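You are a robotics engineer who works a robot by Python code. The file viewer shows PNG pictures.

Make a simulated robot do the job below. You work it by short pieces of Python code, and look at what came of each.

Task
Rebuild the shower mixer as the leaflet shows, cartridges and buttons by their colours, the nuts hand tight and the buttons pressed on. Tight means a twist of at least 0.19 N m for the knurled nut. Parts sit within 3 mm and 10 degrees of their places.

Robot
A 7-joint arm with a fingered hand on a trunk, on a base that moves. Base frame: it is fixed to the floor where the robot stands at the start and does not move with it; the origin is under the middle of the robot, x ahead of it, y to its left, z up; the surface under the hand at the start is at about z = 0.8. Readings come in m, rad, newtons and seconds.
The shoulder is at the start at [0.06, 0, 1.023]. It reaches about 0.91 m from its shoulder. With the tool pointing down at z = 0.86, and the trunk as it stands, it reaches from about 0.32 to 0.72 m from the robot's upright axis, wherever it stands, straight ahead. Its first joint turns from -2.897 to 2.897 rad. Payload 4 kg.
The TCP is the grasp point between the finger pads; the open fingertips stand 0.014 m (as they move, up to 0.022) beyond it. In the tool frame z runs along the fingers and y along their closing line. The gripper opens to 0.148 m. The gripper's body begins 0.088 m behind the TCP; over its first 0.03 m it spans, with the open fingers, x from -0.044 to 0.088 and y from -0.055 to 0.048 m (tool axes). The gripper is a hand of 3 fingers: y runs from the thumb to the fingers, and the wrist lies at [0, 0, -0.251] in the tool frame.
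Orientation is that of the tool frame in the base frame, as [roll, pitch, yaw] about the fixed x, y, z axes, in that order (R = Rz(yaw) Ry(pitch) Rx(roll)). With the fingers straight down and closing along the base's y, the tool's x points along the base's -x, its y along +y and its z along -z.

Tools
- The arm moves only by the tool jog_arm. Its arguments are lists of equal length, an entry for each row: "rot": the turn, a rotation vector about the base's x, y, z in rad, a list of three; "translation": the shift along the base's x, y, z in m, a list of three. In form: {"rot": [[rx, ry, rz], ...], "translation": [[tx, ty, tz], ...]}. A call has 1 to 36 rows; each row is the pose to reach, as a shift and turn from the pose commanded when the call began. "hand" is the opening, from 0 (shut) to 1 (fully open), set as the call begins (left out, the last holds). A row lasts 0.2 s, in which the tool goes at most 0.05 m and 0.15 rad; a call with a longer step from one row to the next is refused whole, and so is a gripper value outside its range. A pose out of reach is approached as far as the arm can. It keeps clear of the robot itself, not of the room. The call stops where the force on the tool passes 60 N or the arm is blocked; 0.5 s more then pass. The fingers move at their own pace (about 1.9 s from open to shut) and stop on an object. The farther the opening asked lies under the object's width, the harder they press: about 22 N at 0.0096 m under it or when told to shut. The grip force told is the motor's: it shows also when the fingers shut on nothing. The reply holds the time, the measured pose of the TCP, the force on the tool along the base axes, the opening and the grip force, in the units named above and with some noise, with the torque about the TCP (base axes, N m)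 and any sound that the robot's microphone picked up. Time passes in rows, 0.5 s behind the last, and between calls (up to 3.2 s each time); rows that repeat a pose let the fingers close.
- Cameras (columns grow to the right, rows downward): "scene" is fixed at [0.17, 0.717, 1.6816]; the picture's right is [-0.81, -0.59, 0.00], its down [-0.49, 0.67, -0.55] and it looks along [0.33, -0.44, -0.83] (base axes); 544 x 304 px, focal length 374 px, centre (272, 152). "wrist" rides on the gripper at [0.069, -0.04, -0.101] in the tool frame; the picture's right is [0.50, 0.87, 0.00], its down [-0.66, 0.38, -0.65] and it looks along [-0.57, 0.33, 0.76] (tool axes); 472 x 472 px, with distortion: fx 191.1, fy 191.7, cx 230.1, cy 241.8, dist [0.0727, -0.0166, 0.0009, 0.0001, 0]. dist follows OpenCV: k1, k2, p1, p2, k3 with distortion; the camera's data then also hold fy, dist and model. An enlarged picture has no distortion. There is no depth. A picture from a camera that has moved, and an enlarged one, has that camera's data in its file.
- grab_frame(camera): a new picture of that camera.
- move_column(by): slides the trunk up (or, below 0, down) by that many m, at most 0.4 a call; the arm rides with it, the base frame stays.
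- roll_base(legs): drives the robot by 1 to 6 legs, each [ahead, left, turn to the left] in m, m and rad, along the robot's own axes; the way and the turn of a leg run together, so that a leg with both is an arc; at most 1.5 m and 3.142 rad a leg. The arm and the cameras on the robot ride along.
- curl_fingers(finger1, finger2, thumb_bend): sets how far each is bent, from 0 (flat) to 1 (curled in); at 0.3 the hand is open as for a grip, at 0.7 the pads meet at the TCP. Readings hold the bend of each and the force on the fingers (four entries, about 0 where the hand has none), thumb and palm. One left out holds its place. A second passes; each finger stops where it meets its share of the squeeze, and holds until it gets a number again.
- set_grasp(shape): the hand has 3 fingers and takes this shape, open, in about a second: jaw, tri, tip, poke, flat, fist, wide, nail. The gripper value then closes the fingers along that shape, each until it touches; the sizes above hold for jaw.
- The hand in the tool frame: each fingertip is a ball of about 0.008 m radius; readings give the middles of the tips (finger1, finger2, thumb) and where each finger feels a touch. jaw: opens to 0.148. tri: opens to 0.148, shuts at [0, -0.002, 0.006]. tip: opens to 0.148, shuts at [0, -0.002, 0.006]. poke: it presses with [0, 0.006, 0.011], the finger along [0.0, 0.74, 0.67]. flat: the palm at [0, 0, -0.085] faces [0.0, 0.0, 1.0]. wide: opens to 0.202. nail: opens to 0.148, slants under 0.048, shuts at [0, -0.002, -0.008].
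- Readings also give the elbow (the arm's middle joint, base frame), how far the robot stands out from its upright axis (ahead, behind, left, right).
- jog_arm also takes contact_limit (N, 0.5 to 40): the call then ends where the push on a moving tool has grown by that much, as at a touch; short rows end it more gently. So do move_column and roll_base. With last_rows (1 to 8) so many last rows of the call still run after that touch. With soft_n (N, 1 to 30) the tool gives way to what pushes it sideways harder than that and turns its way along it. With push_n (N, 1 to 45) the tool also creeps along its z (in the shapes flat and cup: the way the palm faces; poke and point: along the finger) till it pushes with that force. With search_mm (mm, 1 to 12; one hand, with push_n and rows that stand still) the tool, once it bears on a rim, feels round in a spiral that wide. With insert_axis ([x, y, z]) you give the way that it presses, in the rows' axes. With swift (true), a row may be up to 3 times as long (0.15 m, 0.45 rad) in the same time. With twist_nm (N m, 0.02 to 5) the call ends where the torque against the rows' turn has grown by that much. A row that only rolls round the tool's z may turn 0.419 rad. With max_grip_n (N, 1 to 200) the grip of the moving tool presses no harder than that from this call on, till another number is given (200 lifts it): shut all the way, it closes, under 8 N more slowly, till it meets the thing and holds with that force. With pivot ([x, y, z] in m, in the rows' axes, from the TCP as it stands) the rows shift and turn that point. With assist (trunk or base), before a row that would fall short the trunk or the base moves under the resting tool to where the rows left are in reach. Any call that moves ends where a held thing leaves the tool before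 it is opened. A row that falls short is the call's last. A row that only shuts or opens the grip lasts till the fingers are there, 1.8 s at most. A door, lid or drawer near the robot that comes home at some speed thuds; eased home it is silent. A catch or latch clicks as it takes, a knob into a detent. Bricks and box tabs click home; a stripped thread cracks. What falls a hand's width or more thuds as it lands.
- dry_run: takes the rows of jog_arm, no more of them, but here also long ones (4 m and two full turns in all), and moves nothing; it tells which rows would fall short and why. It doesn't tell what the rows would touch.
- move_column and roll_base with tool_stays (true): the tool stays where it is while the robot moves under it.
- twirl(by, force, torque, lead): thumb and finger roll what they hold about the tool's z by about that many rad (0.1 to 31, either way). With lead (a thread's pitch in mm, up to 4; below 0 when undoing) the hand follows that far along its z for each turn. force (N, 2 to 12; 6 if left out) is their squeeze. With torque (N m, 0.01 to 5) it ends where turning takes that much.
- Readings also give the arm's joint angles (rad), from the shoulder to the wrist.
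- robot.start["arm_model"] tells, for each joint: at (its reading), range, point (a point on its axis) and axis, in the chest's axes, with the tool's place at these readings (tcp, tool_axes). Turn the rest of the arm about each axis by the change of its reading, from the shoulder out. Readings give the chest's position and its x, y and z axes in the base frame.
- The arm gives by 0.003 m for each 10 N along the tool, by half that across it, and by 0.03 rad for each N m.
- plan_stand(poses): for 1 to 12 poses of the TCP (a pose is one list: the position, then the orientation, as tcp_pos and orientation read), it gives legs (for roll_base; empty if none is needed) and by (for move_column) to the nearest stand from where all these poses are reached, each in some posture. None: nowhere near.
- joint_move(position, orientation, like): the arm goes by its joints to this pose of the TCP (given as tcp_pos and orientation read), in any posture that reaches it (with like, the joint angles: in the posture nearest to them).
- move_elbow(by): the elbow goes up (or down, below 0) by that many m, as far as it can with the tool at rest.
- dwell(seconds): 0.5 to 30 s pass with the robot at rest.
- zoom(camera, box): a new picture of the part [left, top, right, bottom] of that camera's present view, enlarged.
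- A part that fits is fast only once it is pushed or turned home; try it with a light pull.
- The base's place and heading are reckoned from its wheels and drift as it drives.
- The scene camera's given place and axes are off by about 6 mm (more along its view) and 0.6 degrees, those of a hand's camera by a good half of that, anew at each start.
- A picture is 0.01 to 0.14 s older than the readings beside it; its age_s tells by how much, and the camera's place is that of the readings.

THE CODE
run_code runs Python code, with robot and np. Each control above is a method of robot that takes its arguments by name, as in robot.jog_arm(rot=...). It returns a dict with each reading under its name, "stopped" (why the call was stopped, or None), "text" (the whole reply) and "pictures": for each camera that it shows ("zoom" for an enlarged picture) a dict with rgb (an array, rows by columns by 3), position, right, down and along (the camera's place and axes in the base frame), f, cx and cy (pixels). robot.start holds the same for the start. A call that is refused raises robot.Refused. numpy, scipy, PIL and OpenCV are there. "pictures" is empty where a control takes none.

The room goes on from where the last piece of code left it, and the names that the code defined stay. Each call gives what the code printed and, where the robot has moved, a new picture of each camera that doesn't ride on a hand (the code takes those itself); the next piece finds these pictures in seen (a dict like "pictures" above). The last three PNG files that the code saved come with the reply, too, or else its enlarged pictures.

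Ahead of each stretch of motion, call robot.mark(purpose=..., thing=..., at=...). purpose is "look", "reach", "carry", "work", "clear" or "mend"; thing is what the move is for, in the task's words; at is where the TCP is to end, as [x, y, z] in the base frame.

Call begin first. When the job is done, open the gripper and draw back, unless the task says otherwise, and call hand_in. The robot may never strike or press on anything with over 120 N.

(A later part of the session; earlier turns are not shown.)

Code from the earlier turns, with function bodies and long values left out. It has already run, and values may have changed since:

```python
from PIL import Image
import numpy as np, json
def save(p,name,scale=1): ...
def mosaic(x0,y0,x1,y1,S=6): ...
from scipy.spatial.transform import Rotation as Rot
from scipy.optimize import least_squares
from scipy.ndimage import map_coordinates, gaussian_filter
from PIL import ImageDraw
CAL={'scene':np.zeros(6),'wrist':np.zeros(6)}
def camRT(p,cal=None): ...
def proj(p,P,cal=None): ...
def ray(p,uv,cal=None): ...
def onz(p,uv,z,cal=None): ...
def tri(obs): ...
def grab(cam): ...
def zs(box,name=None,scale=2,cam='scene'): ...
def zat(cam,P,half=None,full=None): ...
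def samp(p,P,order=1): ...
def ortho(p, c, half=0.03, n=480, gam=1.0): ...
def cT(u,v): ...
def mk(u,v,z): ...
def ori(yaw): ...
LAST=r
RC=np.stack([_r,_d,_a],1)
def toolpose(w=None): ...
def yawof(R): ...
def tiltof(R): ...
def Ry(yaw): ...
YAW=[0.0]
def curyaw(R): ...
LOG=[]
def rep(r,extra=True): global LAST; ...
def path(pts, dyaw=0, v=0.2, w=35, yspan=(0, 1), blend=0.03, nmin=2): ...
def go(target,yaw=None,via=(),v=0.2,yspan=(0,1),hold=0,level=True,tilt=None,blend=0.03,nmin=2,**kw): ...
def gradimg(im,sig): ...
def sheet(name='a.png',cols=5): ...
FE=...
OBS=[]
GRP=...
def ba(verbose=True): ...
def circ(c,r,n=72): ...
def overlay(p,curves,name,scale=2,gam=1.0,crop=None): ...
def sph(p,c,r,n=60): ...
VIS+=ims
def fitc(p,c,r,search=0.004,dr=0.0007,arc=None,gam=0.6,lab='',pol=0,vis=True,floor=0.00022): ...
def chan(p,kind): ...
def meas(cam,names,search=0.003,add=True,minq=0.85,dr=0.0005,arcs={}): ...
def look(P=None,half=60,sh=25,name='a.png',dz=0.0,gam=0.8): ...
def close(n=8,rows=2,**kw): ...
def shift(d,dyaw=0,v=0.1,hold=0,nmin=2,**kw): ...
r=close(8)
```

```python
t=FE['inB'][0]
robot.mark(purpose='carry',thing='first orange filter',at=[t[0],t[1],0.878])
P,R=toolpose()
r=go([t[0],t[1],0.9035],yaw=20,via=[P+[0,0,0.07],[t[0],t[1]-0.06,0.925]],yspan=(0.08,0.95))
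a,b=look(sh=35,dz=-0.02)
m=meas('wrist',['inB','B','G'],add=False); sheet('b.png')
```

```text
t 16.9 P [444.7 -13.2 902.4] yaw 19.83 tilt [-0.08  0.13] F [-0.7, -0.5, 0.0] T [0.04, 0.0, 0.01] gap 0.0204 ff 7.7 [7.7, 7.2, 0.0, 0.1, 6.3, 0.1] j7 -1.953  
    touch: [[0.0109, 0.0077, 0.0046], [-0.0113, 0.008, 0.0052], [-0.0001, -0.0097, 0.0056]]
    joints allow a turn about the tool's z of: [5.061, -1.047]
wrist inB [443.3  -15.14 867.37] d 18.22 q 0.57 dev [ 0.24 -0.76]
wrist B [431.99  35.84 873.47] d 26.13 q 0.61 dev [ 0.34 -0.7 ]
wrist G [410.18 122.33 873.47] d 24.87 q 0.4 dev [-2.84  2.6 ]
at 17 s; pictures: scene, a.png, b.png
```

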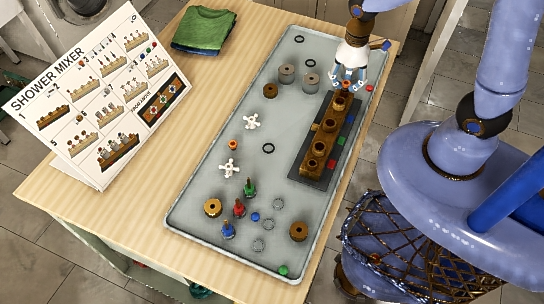

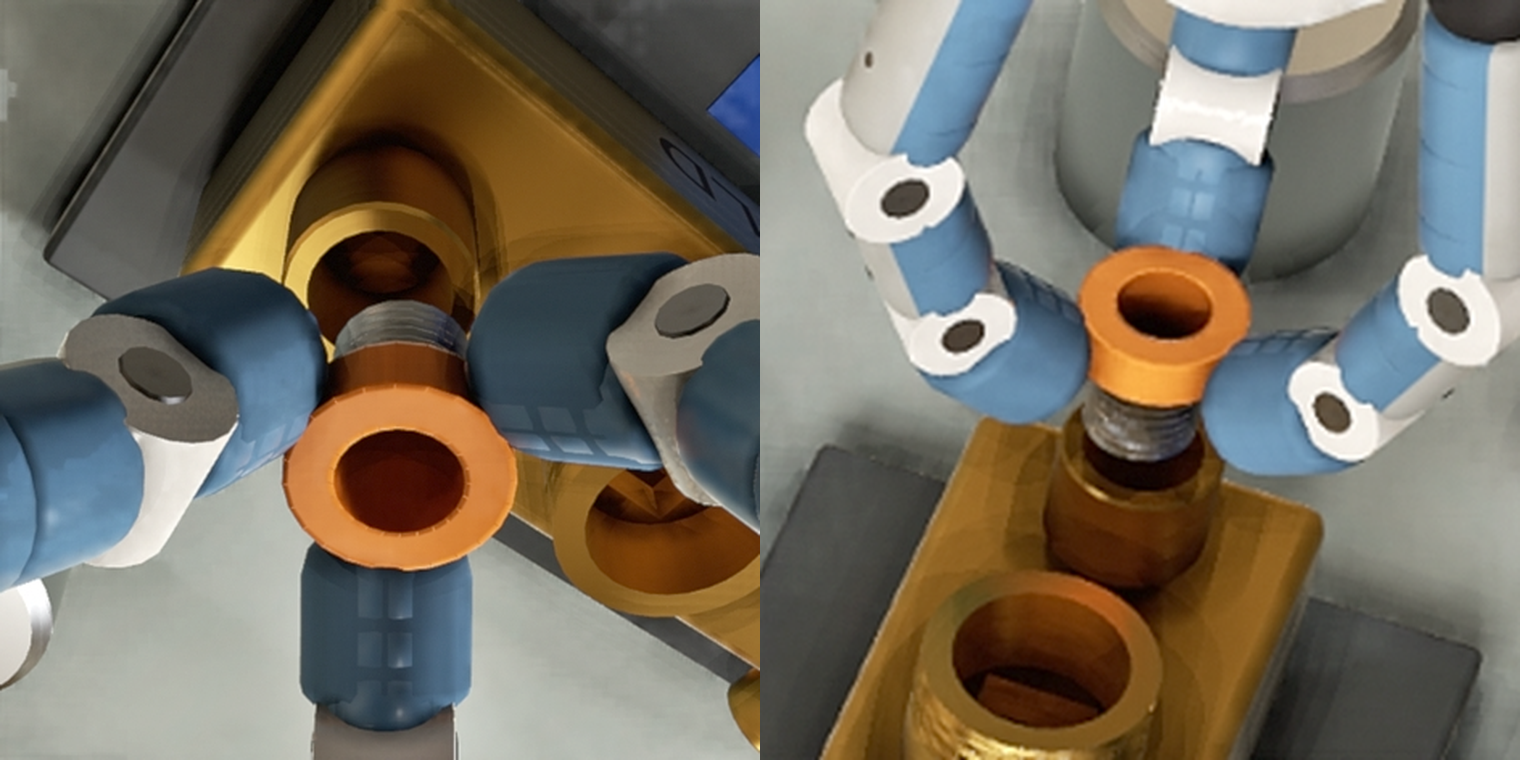

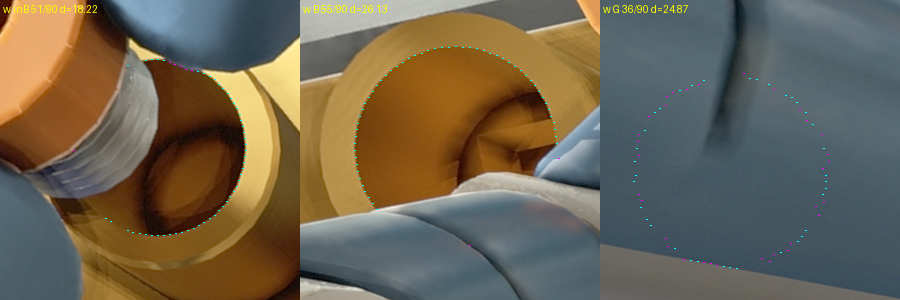

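```python
for k in('inB','B'): OBS.append(m[k])
def ba(verbose=True,vs=0.0003):
    names=sorted({o['name'] for o in OBS}); grps=sorted({GRP.get(n,n) for n in names})
    gi={g:i for i,g in enumerate(grps)}; ni={n:i for i,n in enumerate(names)}
    z0=np.zeros(len(grps)); r0=np.zeros(len(grps))
    for n in names: z0[gi[GRP.get(n,n)]]=FE[n][0][2]; r0[gi[GRP.get(n,n)]]=FE[n][1]
    for o in OBS:
        if 'R0' not in o:
            o['R0'],o['t0']=camRT(o['p'],np.zeros(6)); t,d=ray(o['p'],o['uv'],np.zeros(6)); o['dc']=o['R0'].T@d
            o['rr']=o['r']/(camRT(o['p'])[1][2]-o['X'][2])
    views=sorted({tuple(o['t0']) for o in OBS if o['p']['cam']=='wrist'}); vi={v:i+1 for i,v in enumerate(views)}; V=len(views)
    x0=np.r_[CAL['scene'],CAL['wrist'],np.array([FE[n][0][:2] for n in names]).ravel(),z0,r0,np.zeros(6*V)]
    RR=np.array([o['R0'] for o in OBS]); TT=np.array([o['t0'] for o in OBS]); DC=np.array([o['dc'] for o in OBS]); rr=np.array([o['rr'] for o in OBS])
    VI=np.array([vi.get(tuple(o['t0']),0) for o in OBS])
    isw=np.array([o['p']['cam']=='wrist' for o in OBS]); I=np.array([ni[o['name']] for o in OBS]); Gi=np.array([gi[GRP.get(o['name'],o['name'])] for o in OBS]); res=np.array([o['res'] for o in OBS])
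    N=len(names); K=len(grps); o1=12+2*N
    def parts(x):
        dv=np.vstack([np.zeros(6),x[o1+2*K:].reshape(V,6)])
        cal=np.where(isw[:,None],x[6:12],x[:6])+dv[VI]; xy=x[12:o1].reshape(N,2); z=x[o1:o1+K]; r=x[o1+K:o1+2*K]
        t=TT+np.einsum('nij,nj->ni',RR,cal[:,:3]); d=np.einsum('nij,nj->ni',RR,Rot.from_rotvec(cal[:,3:]).apply(DC))
        X=np.c_[xy[I],z[Gi]]; v=X-t; e=v-d*(v*d).sum(1)[:,None]
        return e,rr*(t[:,2]-X[:,2])-r[Gi],xy,z,r,dv[1:]
    sg=0.00005+0.25*res
    def fun(x):
        e,er,xy,z,r,dv=parts(x)
        return np.r_[(e/sg[:,None]).ravel(),er/(0.00003+0.3*res),x[:3]/0.008,x[3:6]/0.012,x[6:9]/0.003,x[9:12]/0.006,(z-z0)/0.05,(dv[:,:3]/vs).ravel(),(dv[:,3:]/0.001).ravel(),((RC@x[6:9])[2]-ZOFF[0])/ZOFF[1]]
    s=least_squares(fun,x0,loss='soft_l1',f_scale=2,x_scale=1e-3)
    e,er,xy,z,r,dv=parts(s.x); CAL['scene']=s.x[:6].copy(); CAL['wrist']=s.x[6:12].copy()
    sd=np.sqrt(np.diag(np.linalg.pinv(s.jac.T@s.jac)))
    for n in names: FE[n][0]=np.r_[xy[ni[n]],z[gi[GRP.get(n,n)]]]; FE[n][1]=r[gi[GRP.get(n,n)]]
    print('scene',(s.x[:3]*1000).round(1),np.degrees(s.x[3:6]).round(2),'wrist',(s.x[6:9]*1000).round(2),'+-',(sd[6:9]*1000).round(2),np.degrees(s.x[9:12]).round(3),'+-',np.degrees(sd[9:12]).round(3),'tool',(RC@s.x[6:9]*1000).round(2))
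    if verbose:
        for n in names: print(' ',n,(FE[n][0]*1000).round(2),'d',round(FE[n][1]*2000,2),'sd',(sd[12+2*ni[n]:14+2*ni[n]]*1000).round(2),round(sd[o1+gi[GRP.get(n,n)]]*1000,2),'res',np.array([1000*np.linalg.norm(e[i]) for i in np.where(I==ni[n])[0]]).round(2))
    print('rms mm',(1000*np.sqrt((e**2).sum(1).mean())).round(3),'view shifts',(1000*np.linalg.norm(dv[:,:3],axis=1)).round(2))
ZOFF=[0.0,0.0001]
ba()
# edge tracker. model: list of ('c',r,z,arc) or ('l',p0,p1) or ('s',r,z0,z1) (cylinder sides); pose: xyz + rotvec
def modelpts(model,x,p):
    Rm=Rot.from_rotvec([x[3],x[4],0]).as_matrix()@Rot.from_rotvec([0,0,x[5]]).as_matrix(); t=camRT(p)[1]; v=Rm.T@(x[:3]-t); a0=np.arctan2(v[1],v[0]); D=np.hypot(v[0],v[1])
    A=[];B=[]
    for m in model:
        if len(m)>4 and m[4]!=p['cam']: continue
        if m[0]=='c':
            lo,hi={'all':(0,360),'far':(-90,90),'near':(100,260)}.get(m[3],m[3]); an=a0+np.radians(np.arange(lo,hi+.1,5.))
            q=np.c_[m[1]*np.cos(an),m[1]*np.sin(an),m[2]+0*an]; A.append(q); B.append(np.c_[-np.sin(an),np.cos(an),0*an])
        elif m[0]=='s':
            for sg in(1,-1):
                an=a0+np.pi+sg*np.arccos(min(0.99,m[1]/D)); z=np.linspace(m[2],m[3],max(4,int(abs(m[3]-m[2])/0.001)))
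                A.append(np.c_[m[1]*np.cos(an)+0*z,m[1]*np.sin(an)+0*z,z]); B.append(np.tile([0,0,1.],(len(z),1)))
        elif m[0]=='l':
            a,b=np.array(m[1]),np.array(m[2]); s=np.linspace(0.08,0.92,max(6,int(np.linalg.norm(b-a)/0.001)))[:,None]
            A.append(a+s*(b-a)); B.append(np.tile((b-a)/np.linalg.norm(b-a),(len(s),1)))
    return np.vstack(A),np.vstack(B)
def place(x,A): return x[:3]+A@(Rot.from_rotvec([x[3],x[4],0]).as_matrix()@Rot.from_rotvec([0,0,x[5]]).as_matrix()).T
def track(model,x0,pics,sig=(0.003,0.003,0.003,0.06,0.06,1e-4),widths=(0.002,0.0012,0.0007,0.0005),name='b.png',gam=0.6,show=True,size=700):
    x=np.array(x0,float); x0=x.copy(); sig=np.array(sig); pre=[]
    for p in pics:
        res=np.linalg.norm(x[:3]-camRT(p)[1])/p['f']; im=255*(p['rgb']/255.)**gam
        pre.append((res,)+gradimg(im,max(1.0,0.00015/res)))
    for w in widths:
        data=[]
        for p,(res,gy,gx) in zip(pics,pre):
            A,B=modelpts(model,x,p); uv=proj(p,place(x,A)); tn=proj(p,place(x,A+B*1e-4))-uv; tn/=np.linalg.norm(tn,axis=1,keepdims=True); n=np.c_[-tn[:,1],tn[:,0]]
            W=max(w/res,1.6); ds=np.linspace(-W,W,41); Q=uv[None]+ds[:,None,None]*n[None]-.5
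            g=np.stack([map_coordinates(gx[...,k],[Q[...,1],Q[...,0]],order=1)*n[:,0]+map_coordinates(gy[...,k],[Q[...,1],Q[...,0]],order=1)*n[:,1] for k in range(3)],-1)
            mg=np.linalg.norm(g,axis=-1); mw=mg*(1-0.45*(ds[:,None]/W)**2); j=mw.argmax(0); k=np.arange(len(A)); jj=np.clip(j,1,39)
            for _ in range(3): jj=np.clip(jj+np.sign(mg[jj+1,k]-mg[jj-1,k]).astype(int)*((mg[jj+1,k]>mg[jj,k])|(mg[jj-1,k]>mg[jj,k])),1,39)
            a,b,c=mg[jj-1,k],mg[jj,k],mg[jj+1,k]; ok=(b>=a)&(b>=c)&(b>2.0)
            off=ds[jj]+np.clip(0.5*(a-c)/(a-2*b+c-1e-9),-1,1)*(ds[1]-ds[0])
            data.append((p,A[ok],n[ok],(uv+off[:,None]*n)[ok],max(res*0.45,0.00012)/res))
        def fun(z): return np.concatenate([((proj(p,place(z,A))-E)*n).sum(1)/s for p,A,n,E,s in data])
        def rob(z):
            e=fun(z); c=max(1.0,w/0.0007); return np.r_[np.sign(e)*c*np.sqrt(np.log1p((e/c)**2))*0.5,(z-x0)/sig]
        s=least_squares(rob,x,x_scale=[1e-3]*3+[0.02]*3); x=s.x
    sd=np.sqrt(np.diag(np.linalg.pinv(s.jac.T@s.jac))); e=fun(x)
    print('pose',(x[:3]*1000).round(2),'rot',np.degrees(x[3:]).round(2),'sd',(sd[:3]*1000).round(2),np.degrees(sd[3:]).round(2),'inl',int((abs(e)<1.5).sum()),'/',len(e))
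    if show:
        ims=[]
        for p,A,n,E,s_ in data:
            Aall=modelpts(model,x,p)[0]; uv=proj(p,place(x,Aall)); c=(uv.max(0)+uv.min(0))/2; h=max((uv.max(0)-uv.min(0)).max()*0.7,30); k=size/(2*h)
            im=Image.fromarray((255*(p['rgb']/255.)**0.7).astype(np.uint8)).transform((size,size),Image.AFFINE,(1/k,0,c[0]-h,0,1/k,c[1]-h),Image.BICUBIC); d=ImageDraw.Draw(im)
            for q in (uv-c+h)*k: d.ellipse([q[0]-1,q[1]-1,q[0]+1,q[1]+1],fill=(0,255,255))
            ims.append(im)
        S=Image.new('RGB',(size*len(ims),size))
        for i,im in enumerate(ims): S.paste(im,(size*i,0))
        S.save(name)
    return x
MF=[('c',0.0124,0,'far'),('c',0.0069,0,'all'),('c',0.0125,-0.0079,(150,210)),('c',0.008,-0.024,(115,245))]
P,R=toolpose(); c=P+R@np.array([0,0.0015,0.003])
pics=[zat('wrist',c-[0,0,0.012],45),zat('scene',c-[0,0,0.012])]
x=track(MF,np.r_[c,0,0,0],pics)
print('bottom',(place(x,np.array([[0,0,-0.024]]))*1000).round(2),'in tool',(R.T@(x[:3]-P)*1000).round(2))
m=meas('wrist',['inB','B'],add=False); VIS.clear()
```

```text
scene [0.1 2.2 2.3] [-0.05 -0.1  -0.06] wrist [1.96 1.51 1.3 ] +- [0.56 0.55 0.48] [-0.094 -0.189 -0.366] +- [0.144 0.181 0.135] tool [-0.75  2.7  -0.  ]
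  B [432.19  35.96 873.17] d 26.01 sd [0.56 0.59] 0.66 res [0.02 0.03 0.02]
  G [413.74 119.04 873.17] d 26.01 sd [0.71 0.8 ] 0.66 res [0.02 0.01]
  R [395.26 202.27 873.17] d 26.01 sd [0.88 1.06] 0.66 res [0.]
  f1o [ 434.05 -250.04  827.47] d 25.0 sd [0.31 0.32] 1.13 res [0.   0.   0.03]
  f2o [607.06 306.6  827.47] d 25.0 sd [1.51 1.54] 1.13 res [0.]
  inB [443.44 -14.93 867.09] d 18.13 sd [0.48 0.48] 0.79 res [0.04 0.01 0.02]
  inR [384.   253.12 867.09] d 18.13 sd [0.98 1.21] 0.79 res [0.]
  nutA [645.94  78.49 826.66] d 13.21 sd [1.   0.99] 0.82 res [0.04 0.03]
  nutB [526.5  483.11 826.66] d 13.21 sd [1.58 1.75] 0.82 res [0.]
  nutC [318.46 406.54 826.66] d 13.21 sd [1.48 2.  ] 0.82 res [0.]
  slA [ 487.41 -134.22  846.81] d 13.35 sd [0.4 0.5] 0.7 res [0.05 0.01]
  slB [641.96  -2.64 846.81] d 13.35 sd [0.87 0.9 ] 0.7 res [0.03 0.02]
  slC [557.67 -13.7  846.81] d 13.35 sd [0.62 0.71] 0.7 res [0.01 0.01]
rms mm 0.023 view shifts [0.14 0.09 0.1  0.03]
pose [443.84 -10.82 900.31] rot [1.12 1.73 0.  ] sd [0.05 0.04 0.06] [0.34 0.27 0.01] inl 255 / 280
bottom [[443.11 -10.35 876.33]] in tool [-0.02  2.55  2.07]
wrist inB [443.45 -15.06 867.09] d 18.22 q 0.57 dev [ 0.   -0.13]
wrist B [432.26  35.82 873.17] d 26.05 q 0.62 dev [ 0.07 -0.14]
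at 17 s; pictures: b.png
```

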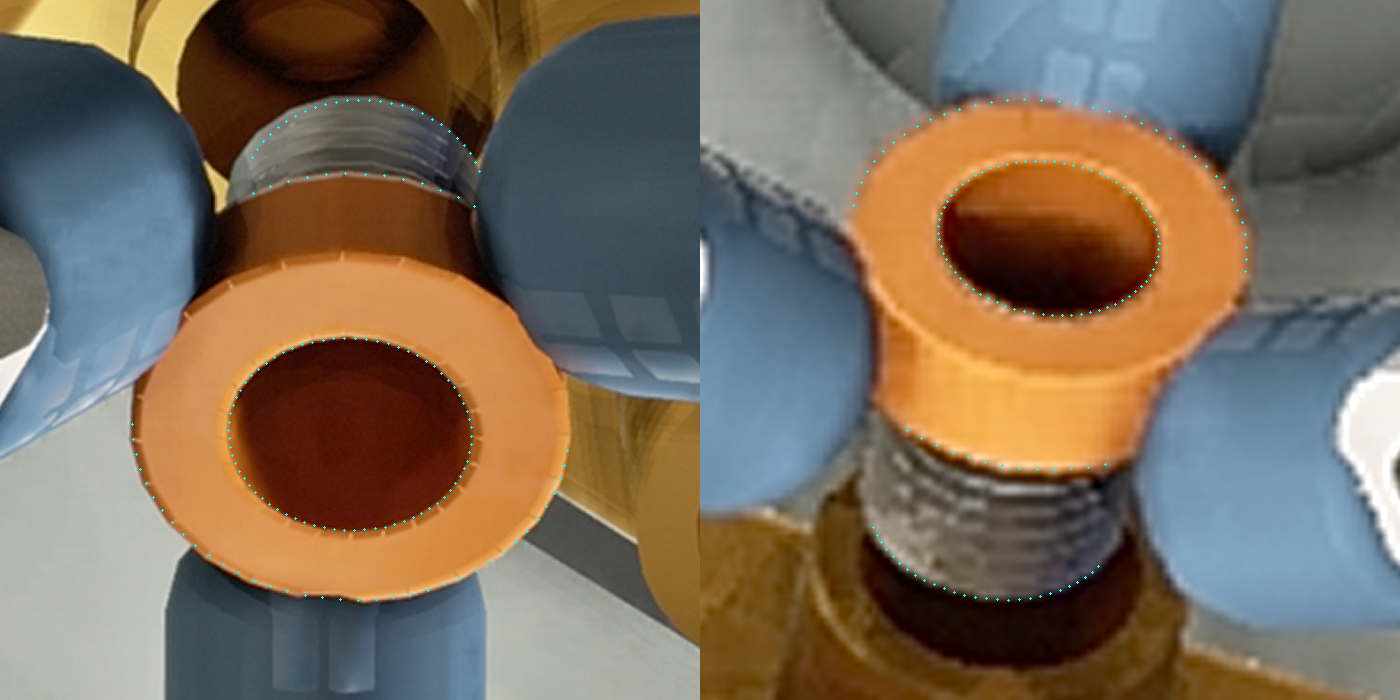

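```python
def partR(x): return Rot.from_rotvec([x[3],x[4],0])*Rot.from_rotvec([0,0,x[5]])
HELD={}
def remember(x):
    P,R=toolpose(); HELD['p']=R.T@(x[:3]-P); HELD['R']=R.T@partR(x).as_matrix()
def predict():
    P,R=toolpose(); M=R@HELD['R']; z=M[:,2]; ax=np.cross([0,0,1],z); tl=ax/max(np.linalg.norm(ax),1e-9)*np.arcsin(np.linalg.norm(ax))
    yw=(Rot.from_rotvec(tl).inv()*Rot.from_matrix(M)).as_rotvec()[2]
    return np.r_[P+R@HELD['p'],tl[:2],yw]
def movepart(x,target,dyaw=0,via=(),v=0.06,upright=1.0,yspan=(0,0.6),blend=0.006,hold=0,nmin=2,**kw):
    # brings the held part's origin to target, upright, turned by dyaw (deg)
    P,R=toolpose(); up=-np.array([x[3],x[4],0])*upright
    tr,fy=path([np.array(q,float)-x[:3] for q in list(via)+[target]],np.hypot(dyaw,np.degrees(np.linalg.norm(up))),v,yspan=yspan,blend=blend,nmin=nmin)
    rots=[Rot.from_rotvec([0,0,np.radians(dyaw)*f])*Rot.from_rotvec(up*f) for f in fy]; d=P-x[:3]
    T_=[list(map(float,t+q.apply(d)-d)) for t,q in zip(tr,rots)]; R_=[list(map(float,q.as_rotvec())) for q in rots]
    y0=curyaw(R); r=robot.jog_arm(rot=R_+[R_[-1]]*hold,translation=T_+[T_[-1]]*hold,**kw); YAW[0]=y0+dyaw*(0.5 if r['stopped'] else 1)
    return rep(r)
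remember(x); t=FE['inB'][0]
r=movepart(x,t+[0,0,0.026],via=[t+[0,0,0.031]],v=0.03)
def trk(model,dz=-0.012,half=45,cams=('wrist','scene'),x0=None,**kw):
    x=predict() if x0 is None else x0; print('pred',(x[:3]*1000).round(2),np.degrees(x[3:]).round(2))
    pics=[zat(c,x[:3]+[0,0,dz],half if c=='wrist' else None) for c in cams]
    x=track(model,x,pics,**kw); remember(x); print('in tool',(HELD['p']*1000).round(2)); return x
MF=[('c',0.0124,0,'far'),('c',0.0069,0,'all'),('c',0.0125,-0.0079,(150,210)),('c',0.0085,-0.0235,(115,245))]
x=trk(MF); print('bottom',(place(x,np.array([[0,0,-0.024]]))*1000).round(2))
m=meas('wrist',['inB','B'],add=False); sheet('c.png')
```

```text
t 17.8 P [443.2 -15.3 894.9] yaw 19.85 tilt [ 1.66 -0.91] F [0.7, -0.2, 0.3] T [0.0, 0.0, -0.03] gap 0.0204 ff 8.3 [7.7, 7.2, 0.0, 0.0, 6.3, 0.0] j7 -1.936  
    touch: [[0.0106, 0.0081, 0.0054], [-0.0105, 0.0076, 0.0047], [-0.0001, -0.0098, 0.0056]]
    joints allow a turn about the tool's z of: [5.061, -1.047]
pred [442.43 -12.98 892.75] [0.08 0.   0.01]
pose [441.86 -13.65 893.95] rot [-0.42 -0.98  0.01] sd [0.05 0.05 0.07] [0.26 0.27 0.01] inl 198 / 241
in tool [0.72 2.08 0.85]
bottom [[442.27 -13.82 869.96]]
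wrist inB [442.99 -13.71 867.09] d 19.28 q 0.4 dev [-0.46  1.22]
wrist B [431.68  36.03 873.17] d 25.79 q 0.81 dev [-0.51  0.07]
at 18 s; pictures: scene, b.png, c.png
```

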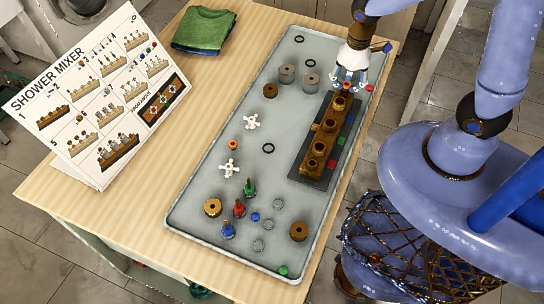

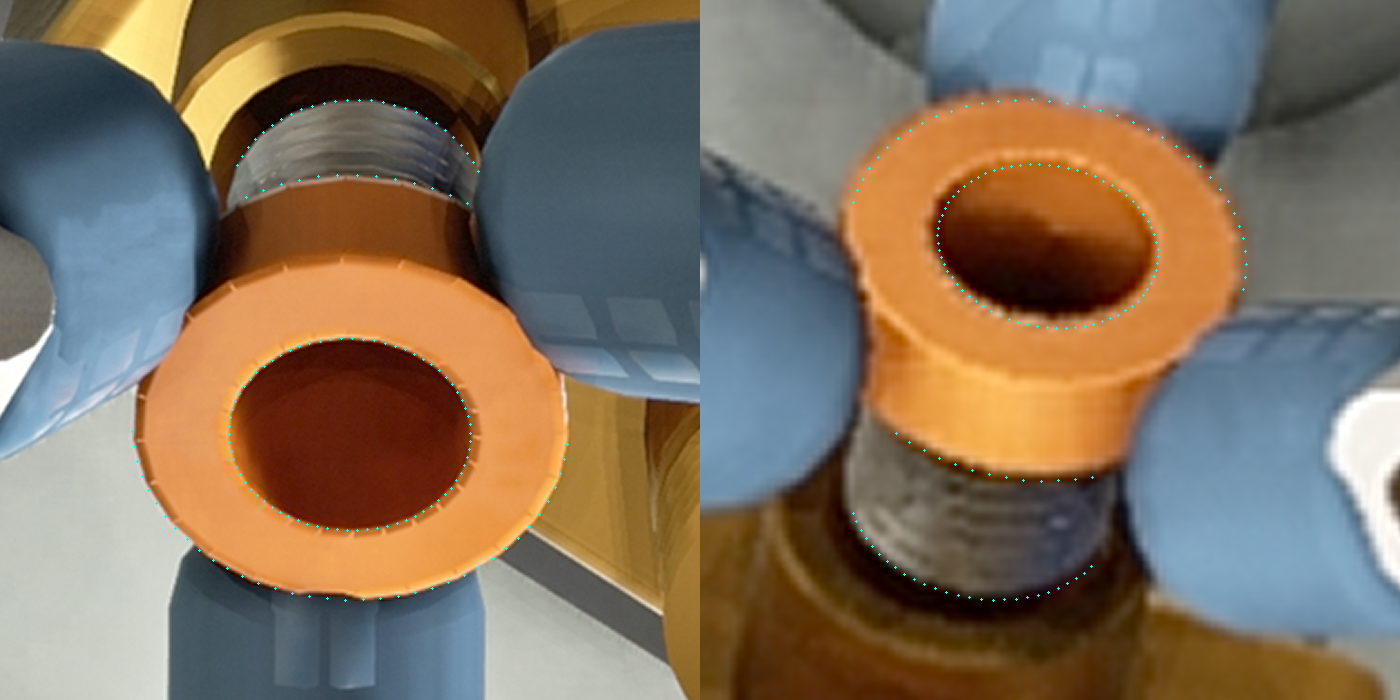

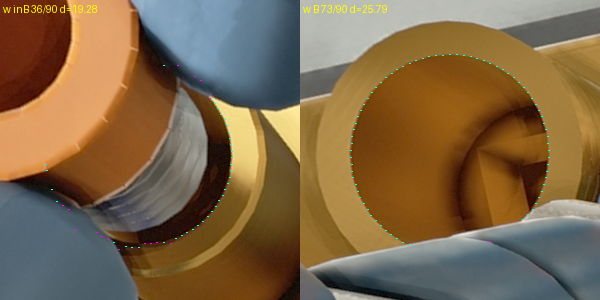

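```python
r=rep(robot.dwell(seconds=0.5))
x=trk(MF); print('bottom',(place(x,np.array([[0,0,-0.024]]))*1000).round(2))
m=meas('wrist',['inB','B'],add=False); VIS.clear()
```

```text
t 18.3 P [443.4 -15.4 894.6] yaw 19.85 tilt [ 1.64 -0.91] F [0.0, -0.2, 0.2] T [0.01, 0.0, -0.04] gap 0.0203 ff 8.0 [7.4, 7.5, 0.1, 0.0, 6.2, 0.1] j7 -1.936  
    mean force: [-0.17, 0.06, -0.28]
    touch: [[0.0106, 0.0082, 0.0057], [-0.0106, 0.0076, 0.0052], [0.0005, -0.0096, 0.006]]
pred [442.03 -13.75 893.64] [-0.42 -0.97  0.02]
pose [442.02 -13.68 893.61] rot [-0.57 -1.29  0.02] sd [0.05 0.05 0.06] [0.26 0.26 0.01] inl 204 / 241
in tool [0.71 2.15 0.89]
bottom [[442.56 -13.92 869.61]]
wrist inB [442.75 -14.36 867.09] d 18.13 q 0.47 dev [-0.69  0.57]
wrist B [431.66  36.   873.17] d 25.8 q 0.79 dev [-0.53  0.04]
at 18 s; pictures: scene, b.png
```

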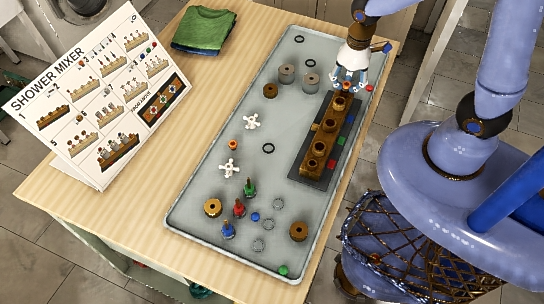

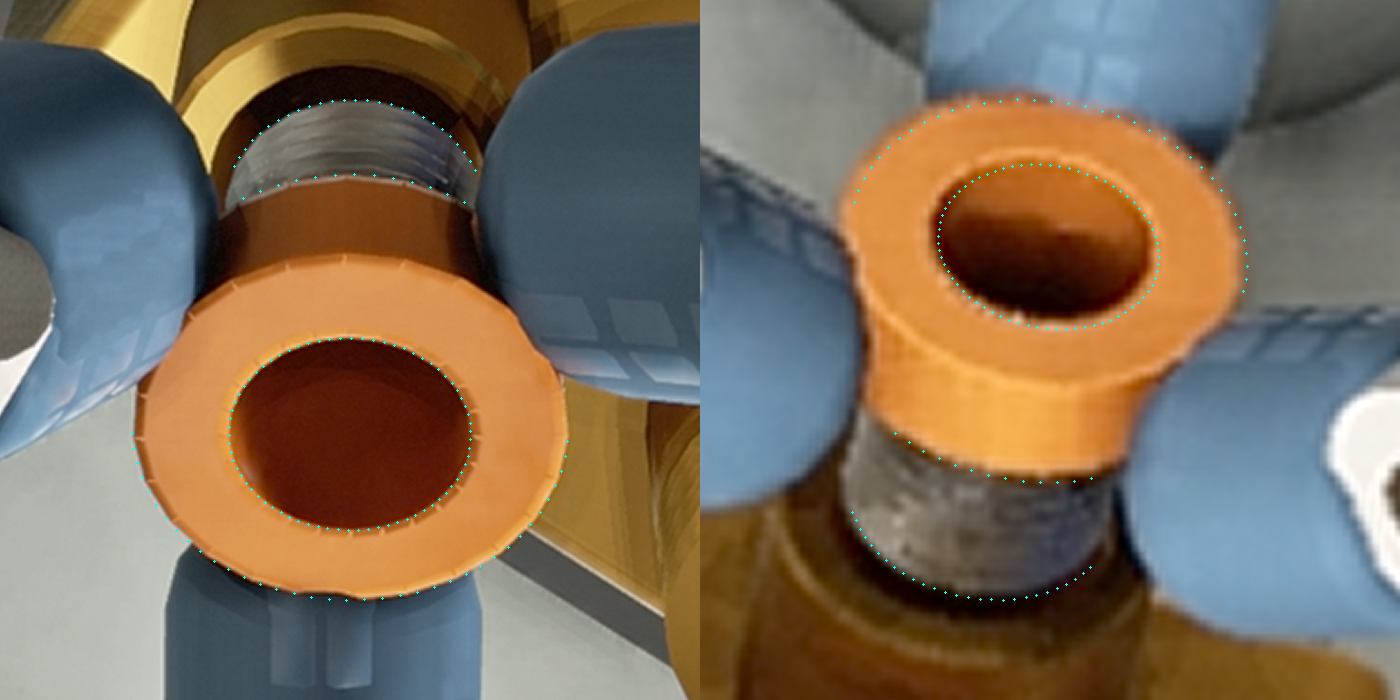

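```python
t=FE['inB'][0]; x[:2]+=[0.0006,-0.0003]; x[3:5]=0
r=movepart(x,t+[0,0,0.0065],via=[t+[0,0,0.025]],v=0.02,contact_limit=3,blend=0.001)
x=predict(); print((x[:3]*1000).round(1))
_=look(sh=30,dz=-0.01)
```

```text
t 20.3 P [442.8 -16.1 877.1] yaw 19.93 tilt [ 1.63 -0.95] F [-0.7, -0.3, 1.6] T [0.0, 0.04, 0.01] gap 0.0201 ff 7.9 [7.7, 7.1, 0.0, 0.0, 6.1, 0.1] j7 -1.934 STOP: stopped in row 6: the force on the tool changed by as much as was asked; the commanded pose now lies on the row's line, as far along as the tool got
    touch: [[0.0115, 0.0078, 0.0057], [-0.0112, 0.008, 0.0051], [0.0007, -0.0092, 0.0056]]
    joints allow a turn about the tool's z of: [5.934, -1.222]
    stopped in row 6: the force on the tool changed by as much as was asked; the commanded pose now lies on the row's line, as far along as the tool got
[441.4 -14.3 876.1]
at 20 s; pictures: scene, a.png
```

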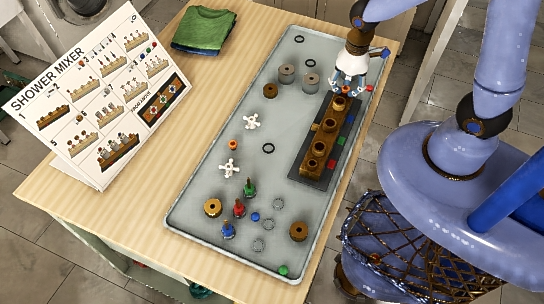

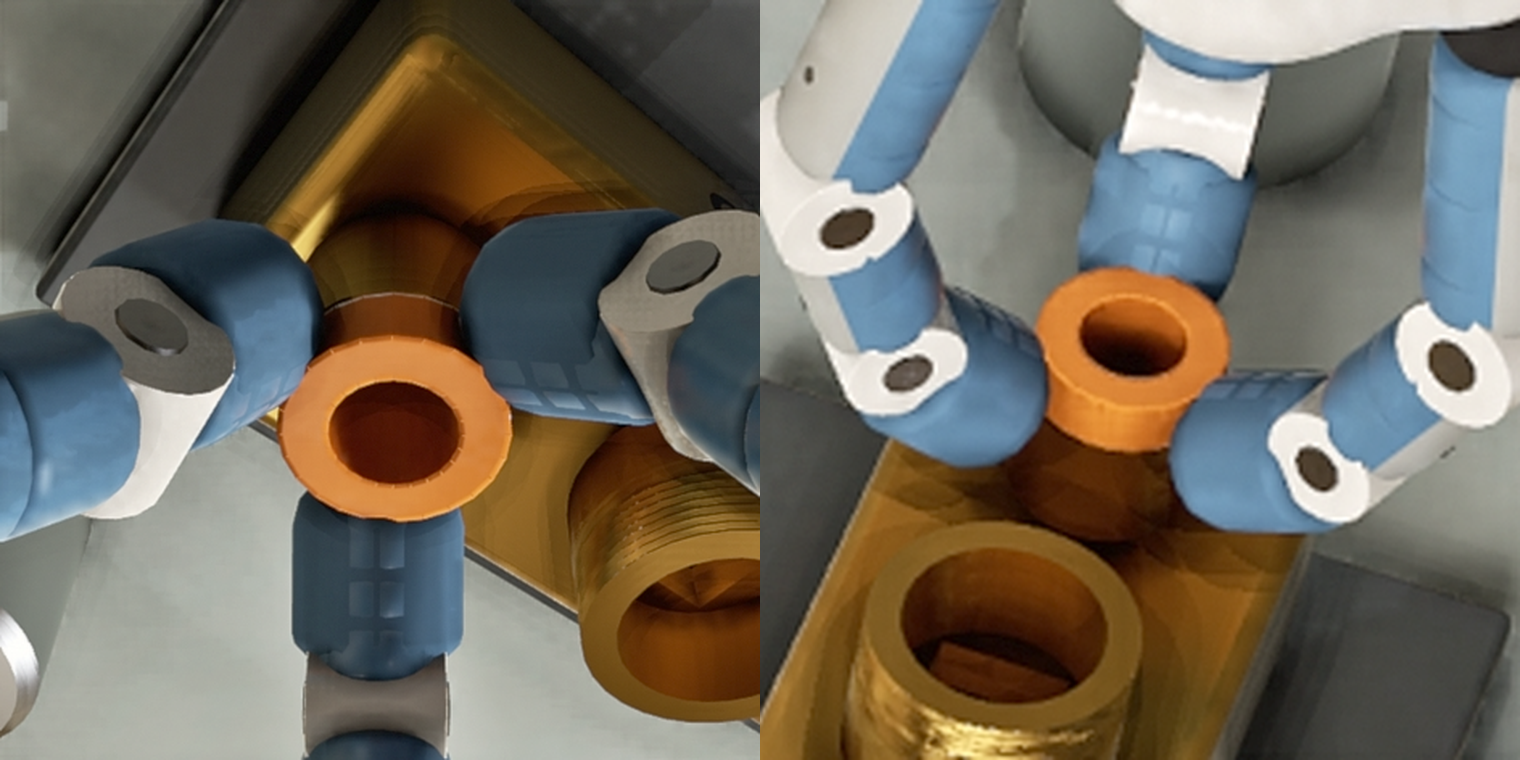

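```python
def release(hand,up=0.03,wait=2,thing='',v=0.12,dxy=(0,0)):
    P,R=toolpose(); robot.mark(purpose='clear',thing=thing,at=list(map(float,P+[dxy[0],dxy[1],up])))
    tr,_=path([[dxy[0],dxy[1],up]],0,v); tr=[[0,0,0]]*wait+[list(map(float,t)) for t in tr]
    return rep(robot.jog_arm(rot=[[0,0,0]]*len(tr),translation=tr,hand=hand))
release(0.27,0.035,thing='first orange filter')
f=FE['f2o'][0]; robot.mark(purpose='reach',thing='second orange filter',at=[f[0],f[1],0.831])
P,R=toolpose()
m=meas('wrist',['B','G'],add=True,minq=0.75)
r=go([f[0],f[1],0.862],yaw=42,via=[P+[0.03,0.02,0.012],[f[0]-0.02,f[1]-0.04,0.895]],hold=1)
m=meas('wrist',['f2o'],search=0.005); sheet('b.png')
save(grab('wrist'),'a.png',2)
save(zat('scene',FE['inB'][0],30),'c.png',2)
```

```text
t 22.4 P [443.9 -18.5 912.8] yaw 19.81 tilt [ 1.66 -0.86] F [0.0, 0.7, 0.1] T [-0.02, 0.02, -0.02] gap 0.0404 ff 0.1 [0.0, 0.1, 0.0, 0.0, 0.0, 0.1] j7 -1.943  
    joints allow a turn about the tool's z of: [5.061, -1.047]
wrist B [431.69  35.36 873.17] d 26.13 q 0.9 dev [-0.49 -0.6 ]
wrist G [416.56 118.16 873.17] d 26.51 q 0.27 dev [ 2.82 -0.88]
t 25.1 P [605.5 308.2 861.9] yaw 42.22 tilt [ 0.07 -0.13] F [0.8, 1.2, -0.3] T [-0.03, 0.03, 0.0] gap 0.0404 ff 0.1 [0.0, 0.0, 0.1, 0.1, 0.0, 0.0] j7 -1.642  
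    joints allow a turn about the tool's z of: [5.236, -1.571]
wrist f2o [605.84 307.18 827.47] d 25.17 q 1.0 dev [-1.22  0.58]
at 25 s; pictures: scene, b.png, a.png, c.png
```

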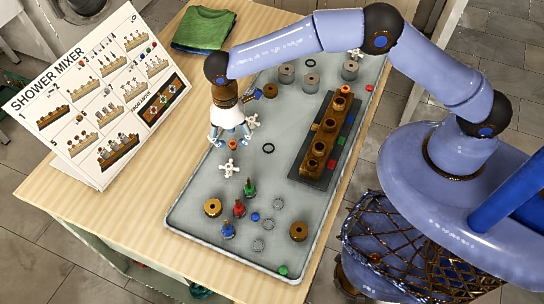

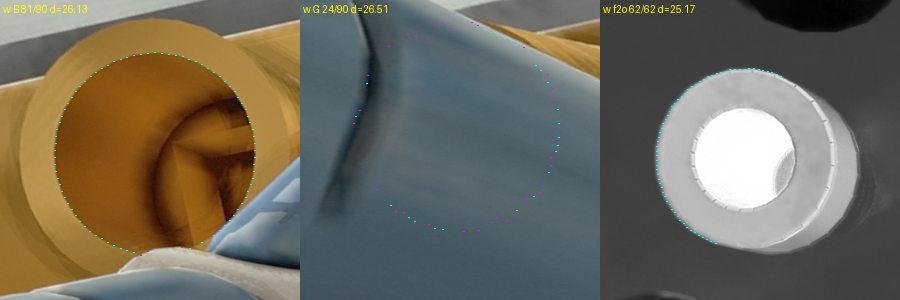

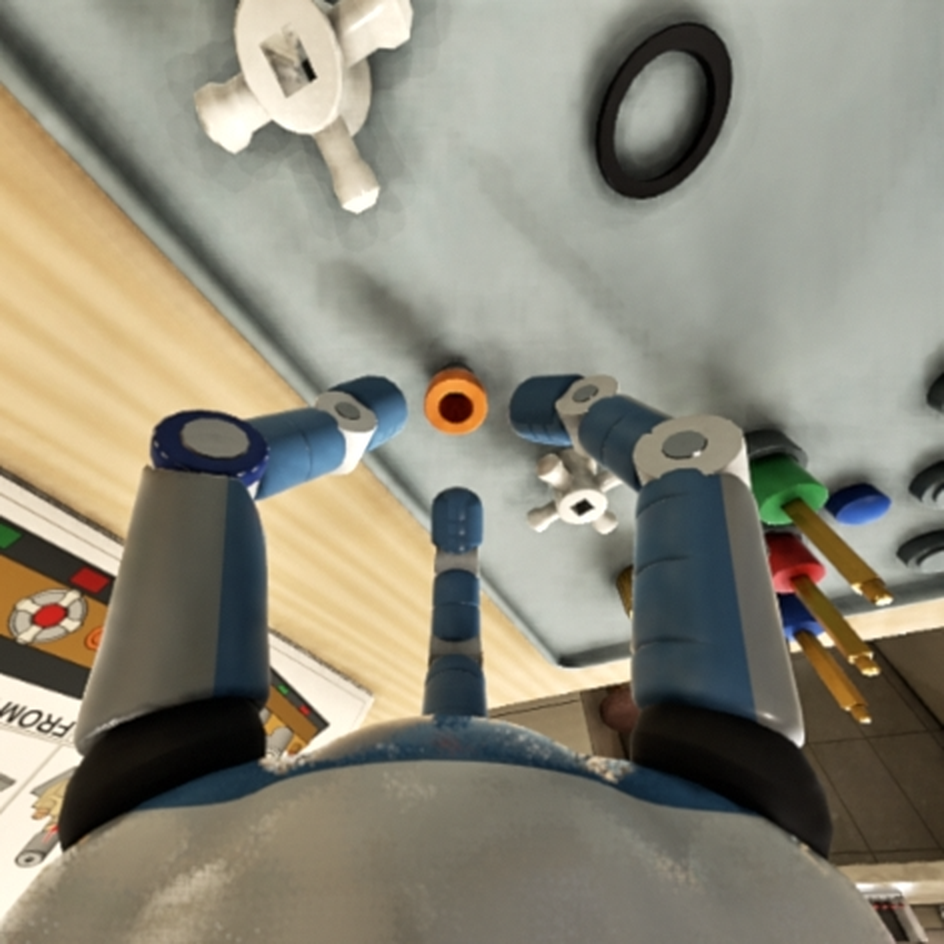

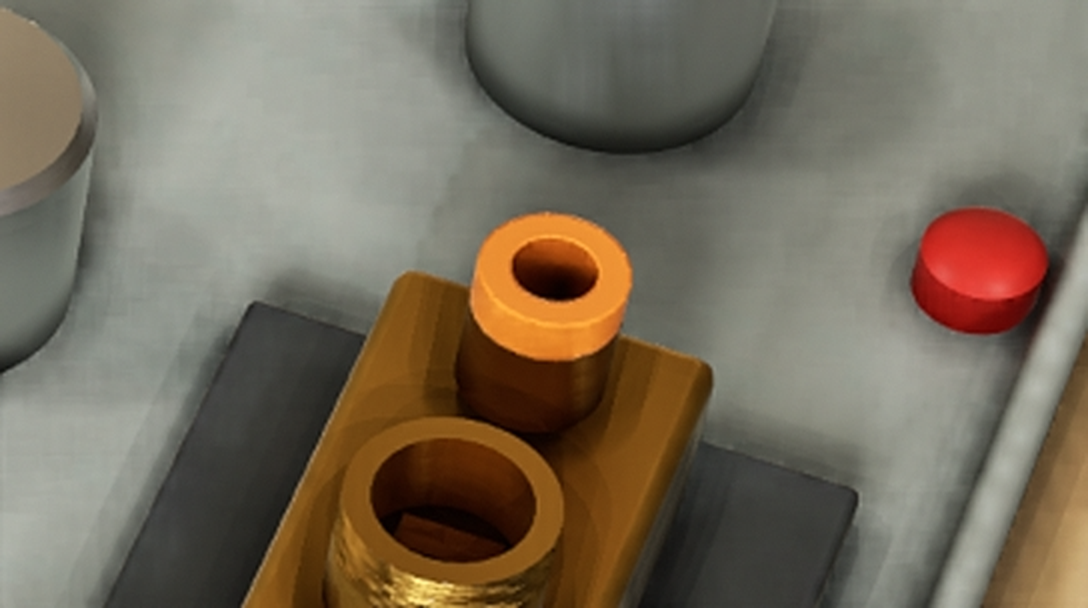

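```python
full=grab('wrist'); KEEP={}
KEEP['cart']=zs([340,200,472,380],'a.png',2,'wrist'); KEEP['ring3']=zat('wrist',[0.527,0.247,0.806],55,full); KEEP['hB']=zat('wrist',[0.614,0.21,0.83],70,full); KEEP['hC']=zat('wrist',[0.565,0.37,0.83],40,full)
KEEP['s_cart']=zat('scene',[0.47,0.446,0.84],56)
X=m['f2o']['X']; P,R=toolpose()
tg=X-R@np.array([0,0.0012,0]); tg[2]=0.8305
r=go(tg,via=[[tg[0],tg[1],0.85]],v=0.07,blend=0.005)
m=meas('wrist',['f2o'],add=False,arcs={'f2o':(-20,50,95,165)}); VIS.clear(); P,R=toolpose(); print('in tool',(R.T@(m['f2o']['X']-P)*1000).round(2))
r=close(8); print(r['fingertips'])
x=trk(MF,x0=np.r_[m['f2o']['X'],0,0,0],cams=('wrist',))
```

```text
t 26.1 P [606.  306.4 830. ] yaw 42.08 tilt [ 0.11 -0.11] F [0.3, -0.7, 0.5] T [0.01, -0.01, 0.02] gap 0.0404 ff 0.0 [0.0, 0.0, 0.0, 0.1, 0.1, 0.0] j7 -1.639  
    joints allow a turn about the tool's z of: [5.236, -1.571]
wrist f2o [605.3  308.24 827.47] d 25.28 q 0.81 dev [-1.76  1.64]
in tool [-0.67  1.83  2.53]
t 27.6 P [606.  306.6 830.2] yaw 42.08 tilt [ 0.12 -0.07] F [0.1, -1.0, -0.2] T [-0.01, -0.02, 0.01] gap 0.0209 ff 7.8 [6.9, 7.1, 0.0, 0.0, 6.8, 0.0] j7 -1.639  
    mean force: [0.07, 0.24, 0.07]
    touch: [[0.0127, 0.0072, 0.0045], [-0.0108, 0.0078, 0.0055], [-0.0001, -0.0101, 0.0045]]
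    joints allow a turn about the tool's z of: [5.236, -1.571]
[[0.0174, 0.0104, 0.0049], [-0.0152, 0.0098, 0.0045], [-0.0002, -0.0147, 0.0052]]
pred [605.3  308.24 827.47] [0. 0. 0.]
pose [603.03 307.31 829.46] rot [ 0.51 -1.06  0.  ] sd [0.07 0.18 0.24] [0.24 0.32 0.01] inl 125 / 142
in tool [1.76 2.54 0.68]
at 28 s; pictures: scene, a.png, b.png
```

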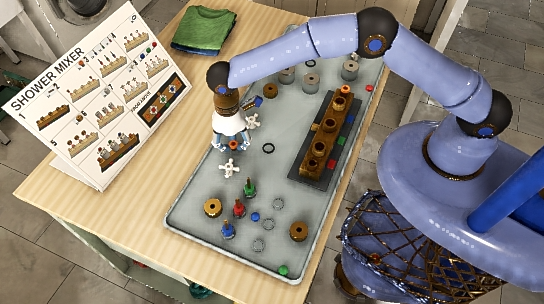

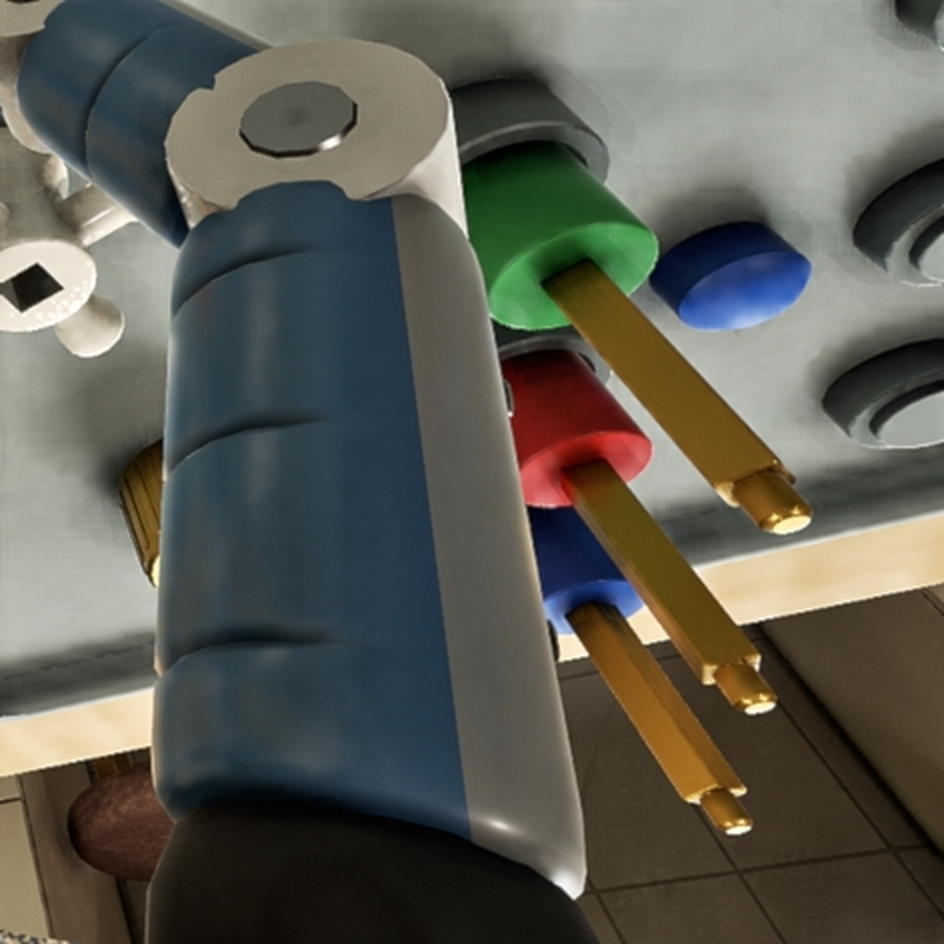

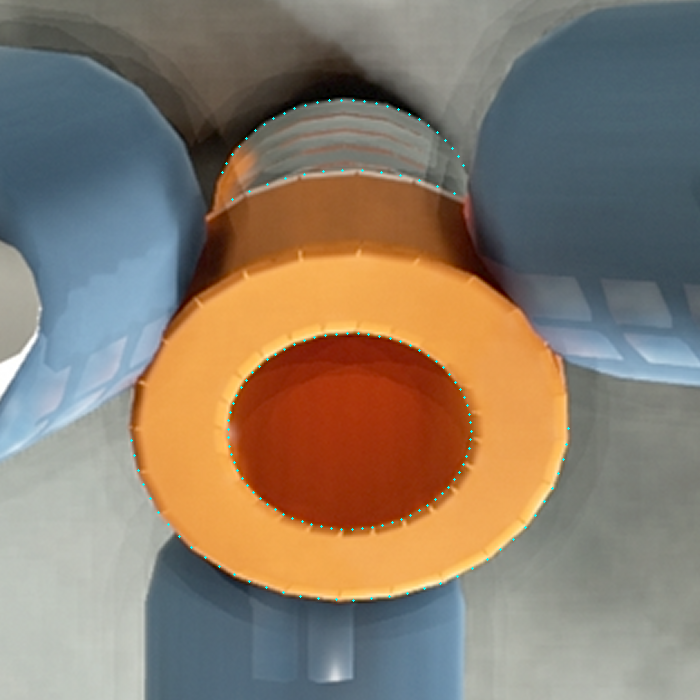

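```python
t=FE['inR'][0]; robot.mark(purpose='carry',thing='second orange filter',at=[t[0],t[1],0.877])
r=movepart(x,t+[0,0,0.032],dyaw=-17,via=[x[:3]+[0,0,0.07],t+[0.05,0.012,0.055]],v=0.2,blend=0.035,yspan=(0.15,0.9),hold=1)
x=trk(MF); print('bottom',(place(x,np.array([[0,0,-0.024]]))*1000).round(2))
m=meas('wrist',['inR','R'],add=False); sheet('c.png')
save(grab('wrist'),'a.png',2)
```

```text
t 29.7 P [387.1 249.4 899.5] yaw 25.38 tilt [-1.08 -0.45] F [-0.1, -0.4, 0.1] T [0.0, -0.01, 0.0] gap 0.0213 ff 8.1 [6.9, 7.2, 0.1, 0.0, 6.6, 0.1] j7 -1.223  
    touch: [[0.0115, 0.0084, 0.0047], [-0.0117, 0.0066, 0.0046], [-0.0003, -0.0104, 0.0047]]
    joints allow a turn about the tool's z of: [5.236, -2.793]
pred [384.46 250.98 898.9 ] [-1.60e-01  1.00e-02 -1.67e+01]
pose [384.89 251.75 898.23] rot [ -0.7    0.69 -16.7 ] sd [0.06 0.06 0.08] [0.25 0.31 0.01] inl 187 / 221
in tool [1.02 3.04 1.34]
bottom [[384.6  251.45 874.23]]
wrist inR [382.79 252.38 867.09] d 17.41 q 0.38 dev [-1.21 -0.74]
wrist R [394.39 201.87 873.17] d 26.08 q 0.94 dev [-0.88 -0.4 ]
at 30 s; pictures: scene, b.png, c.png, a.png
```

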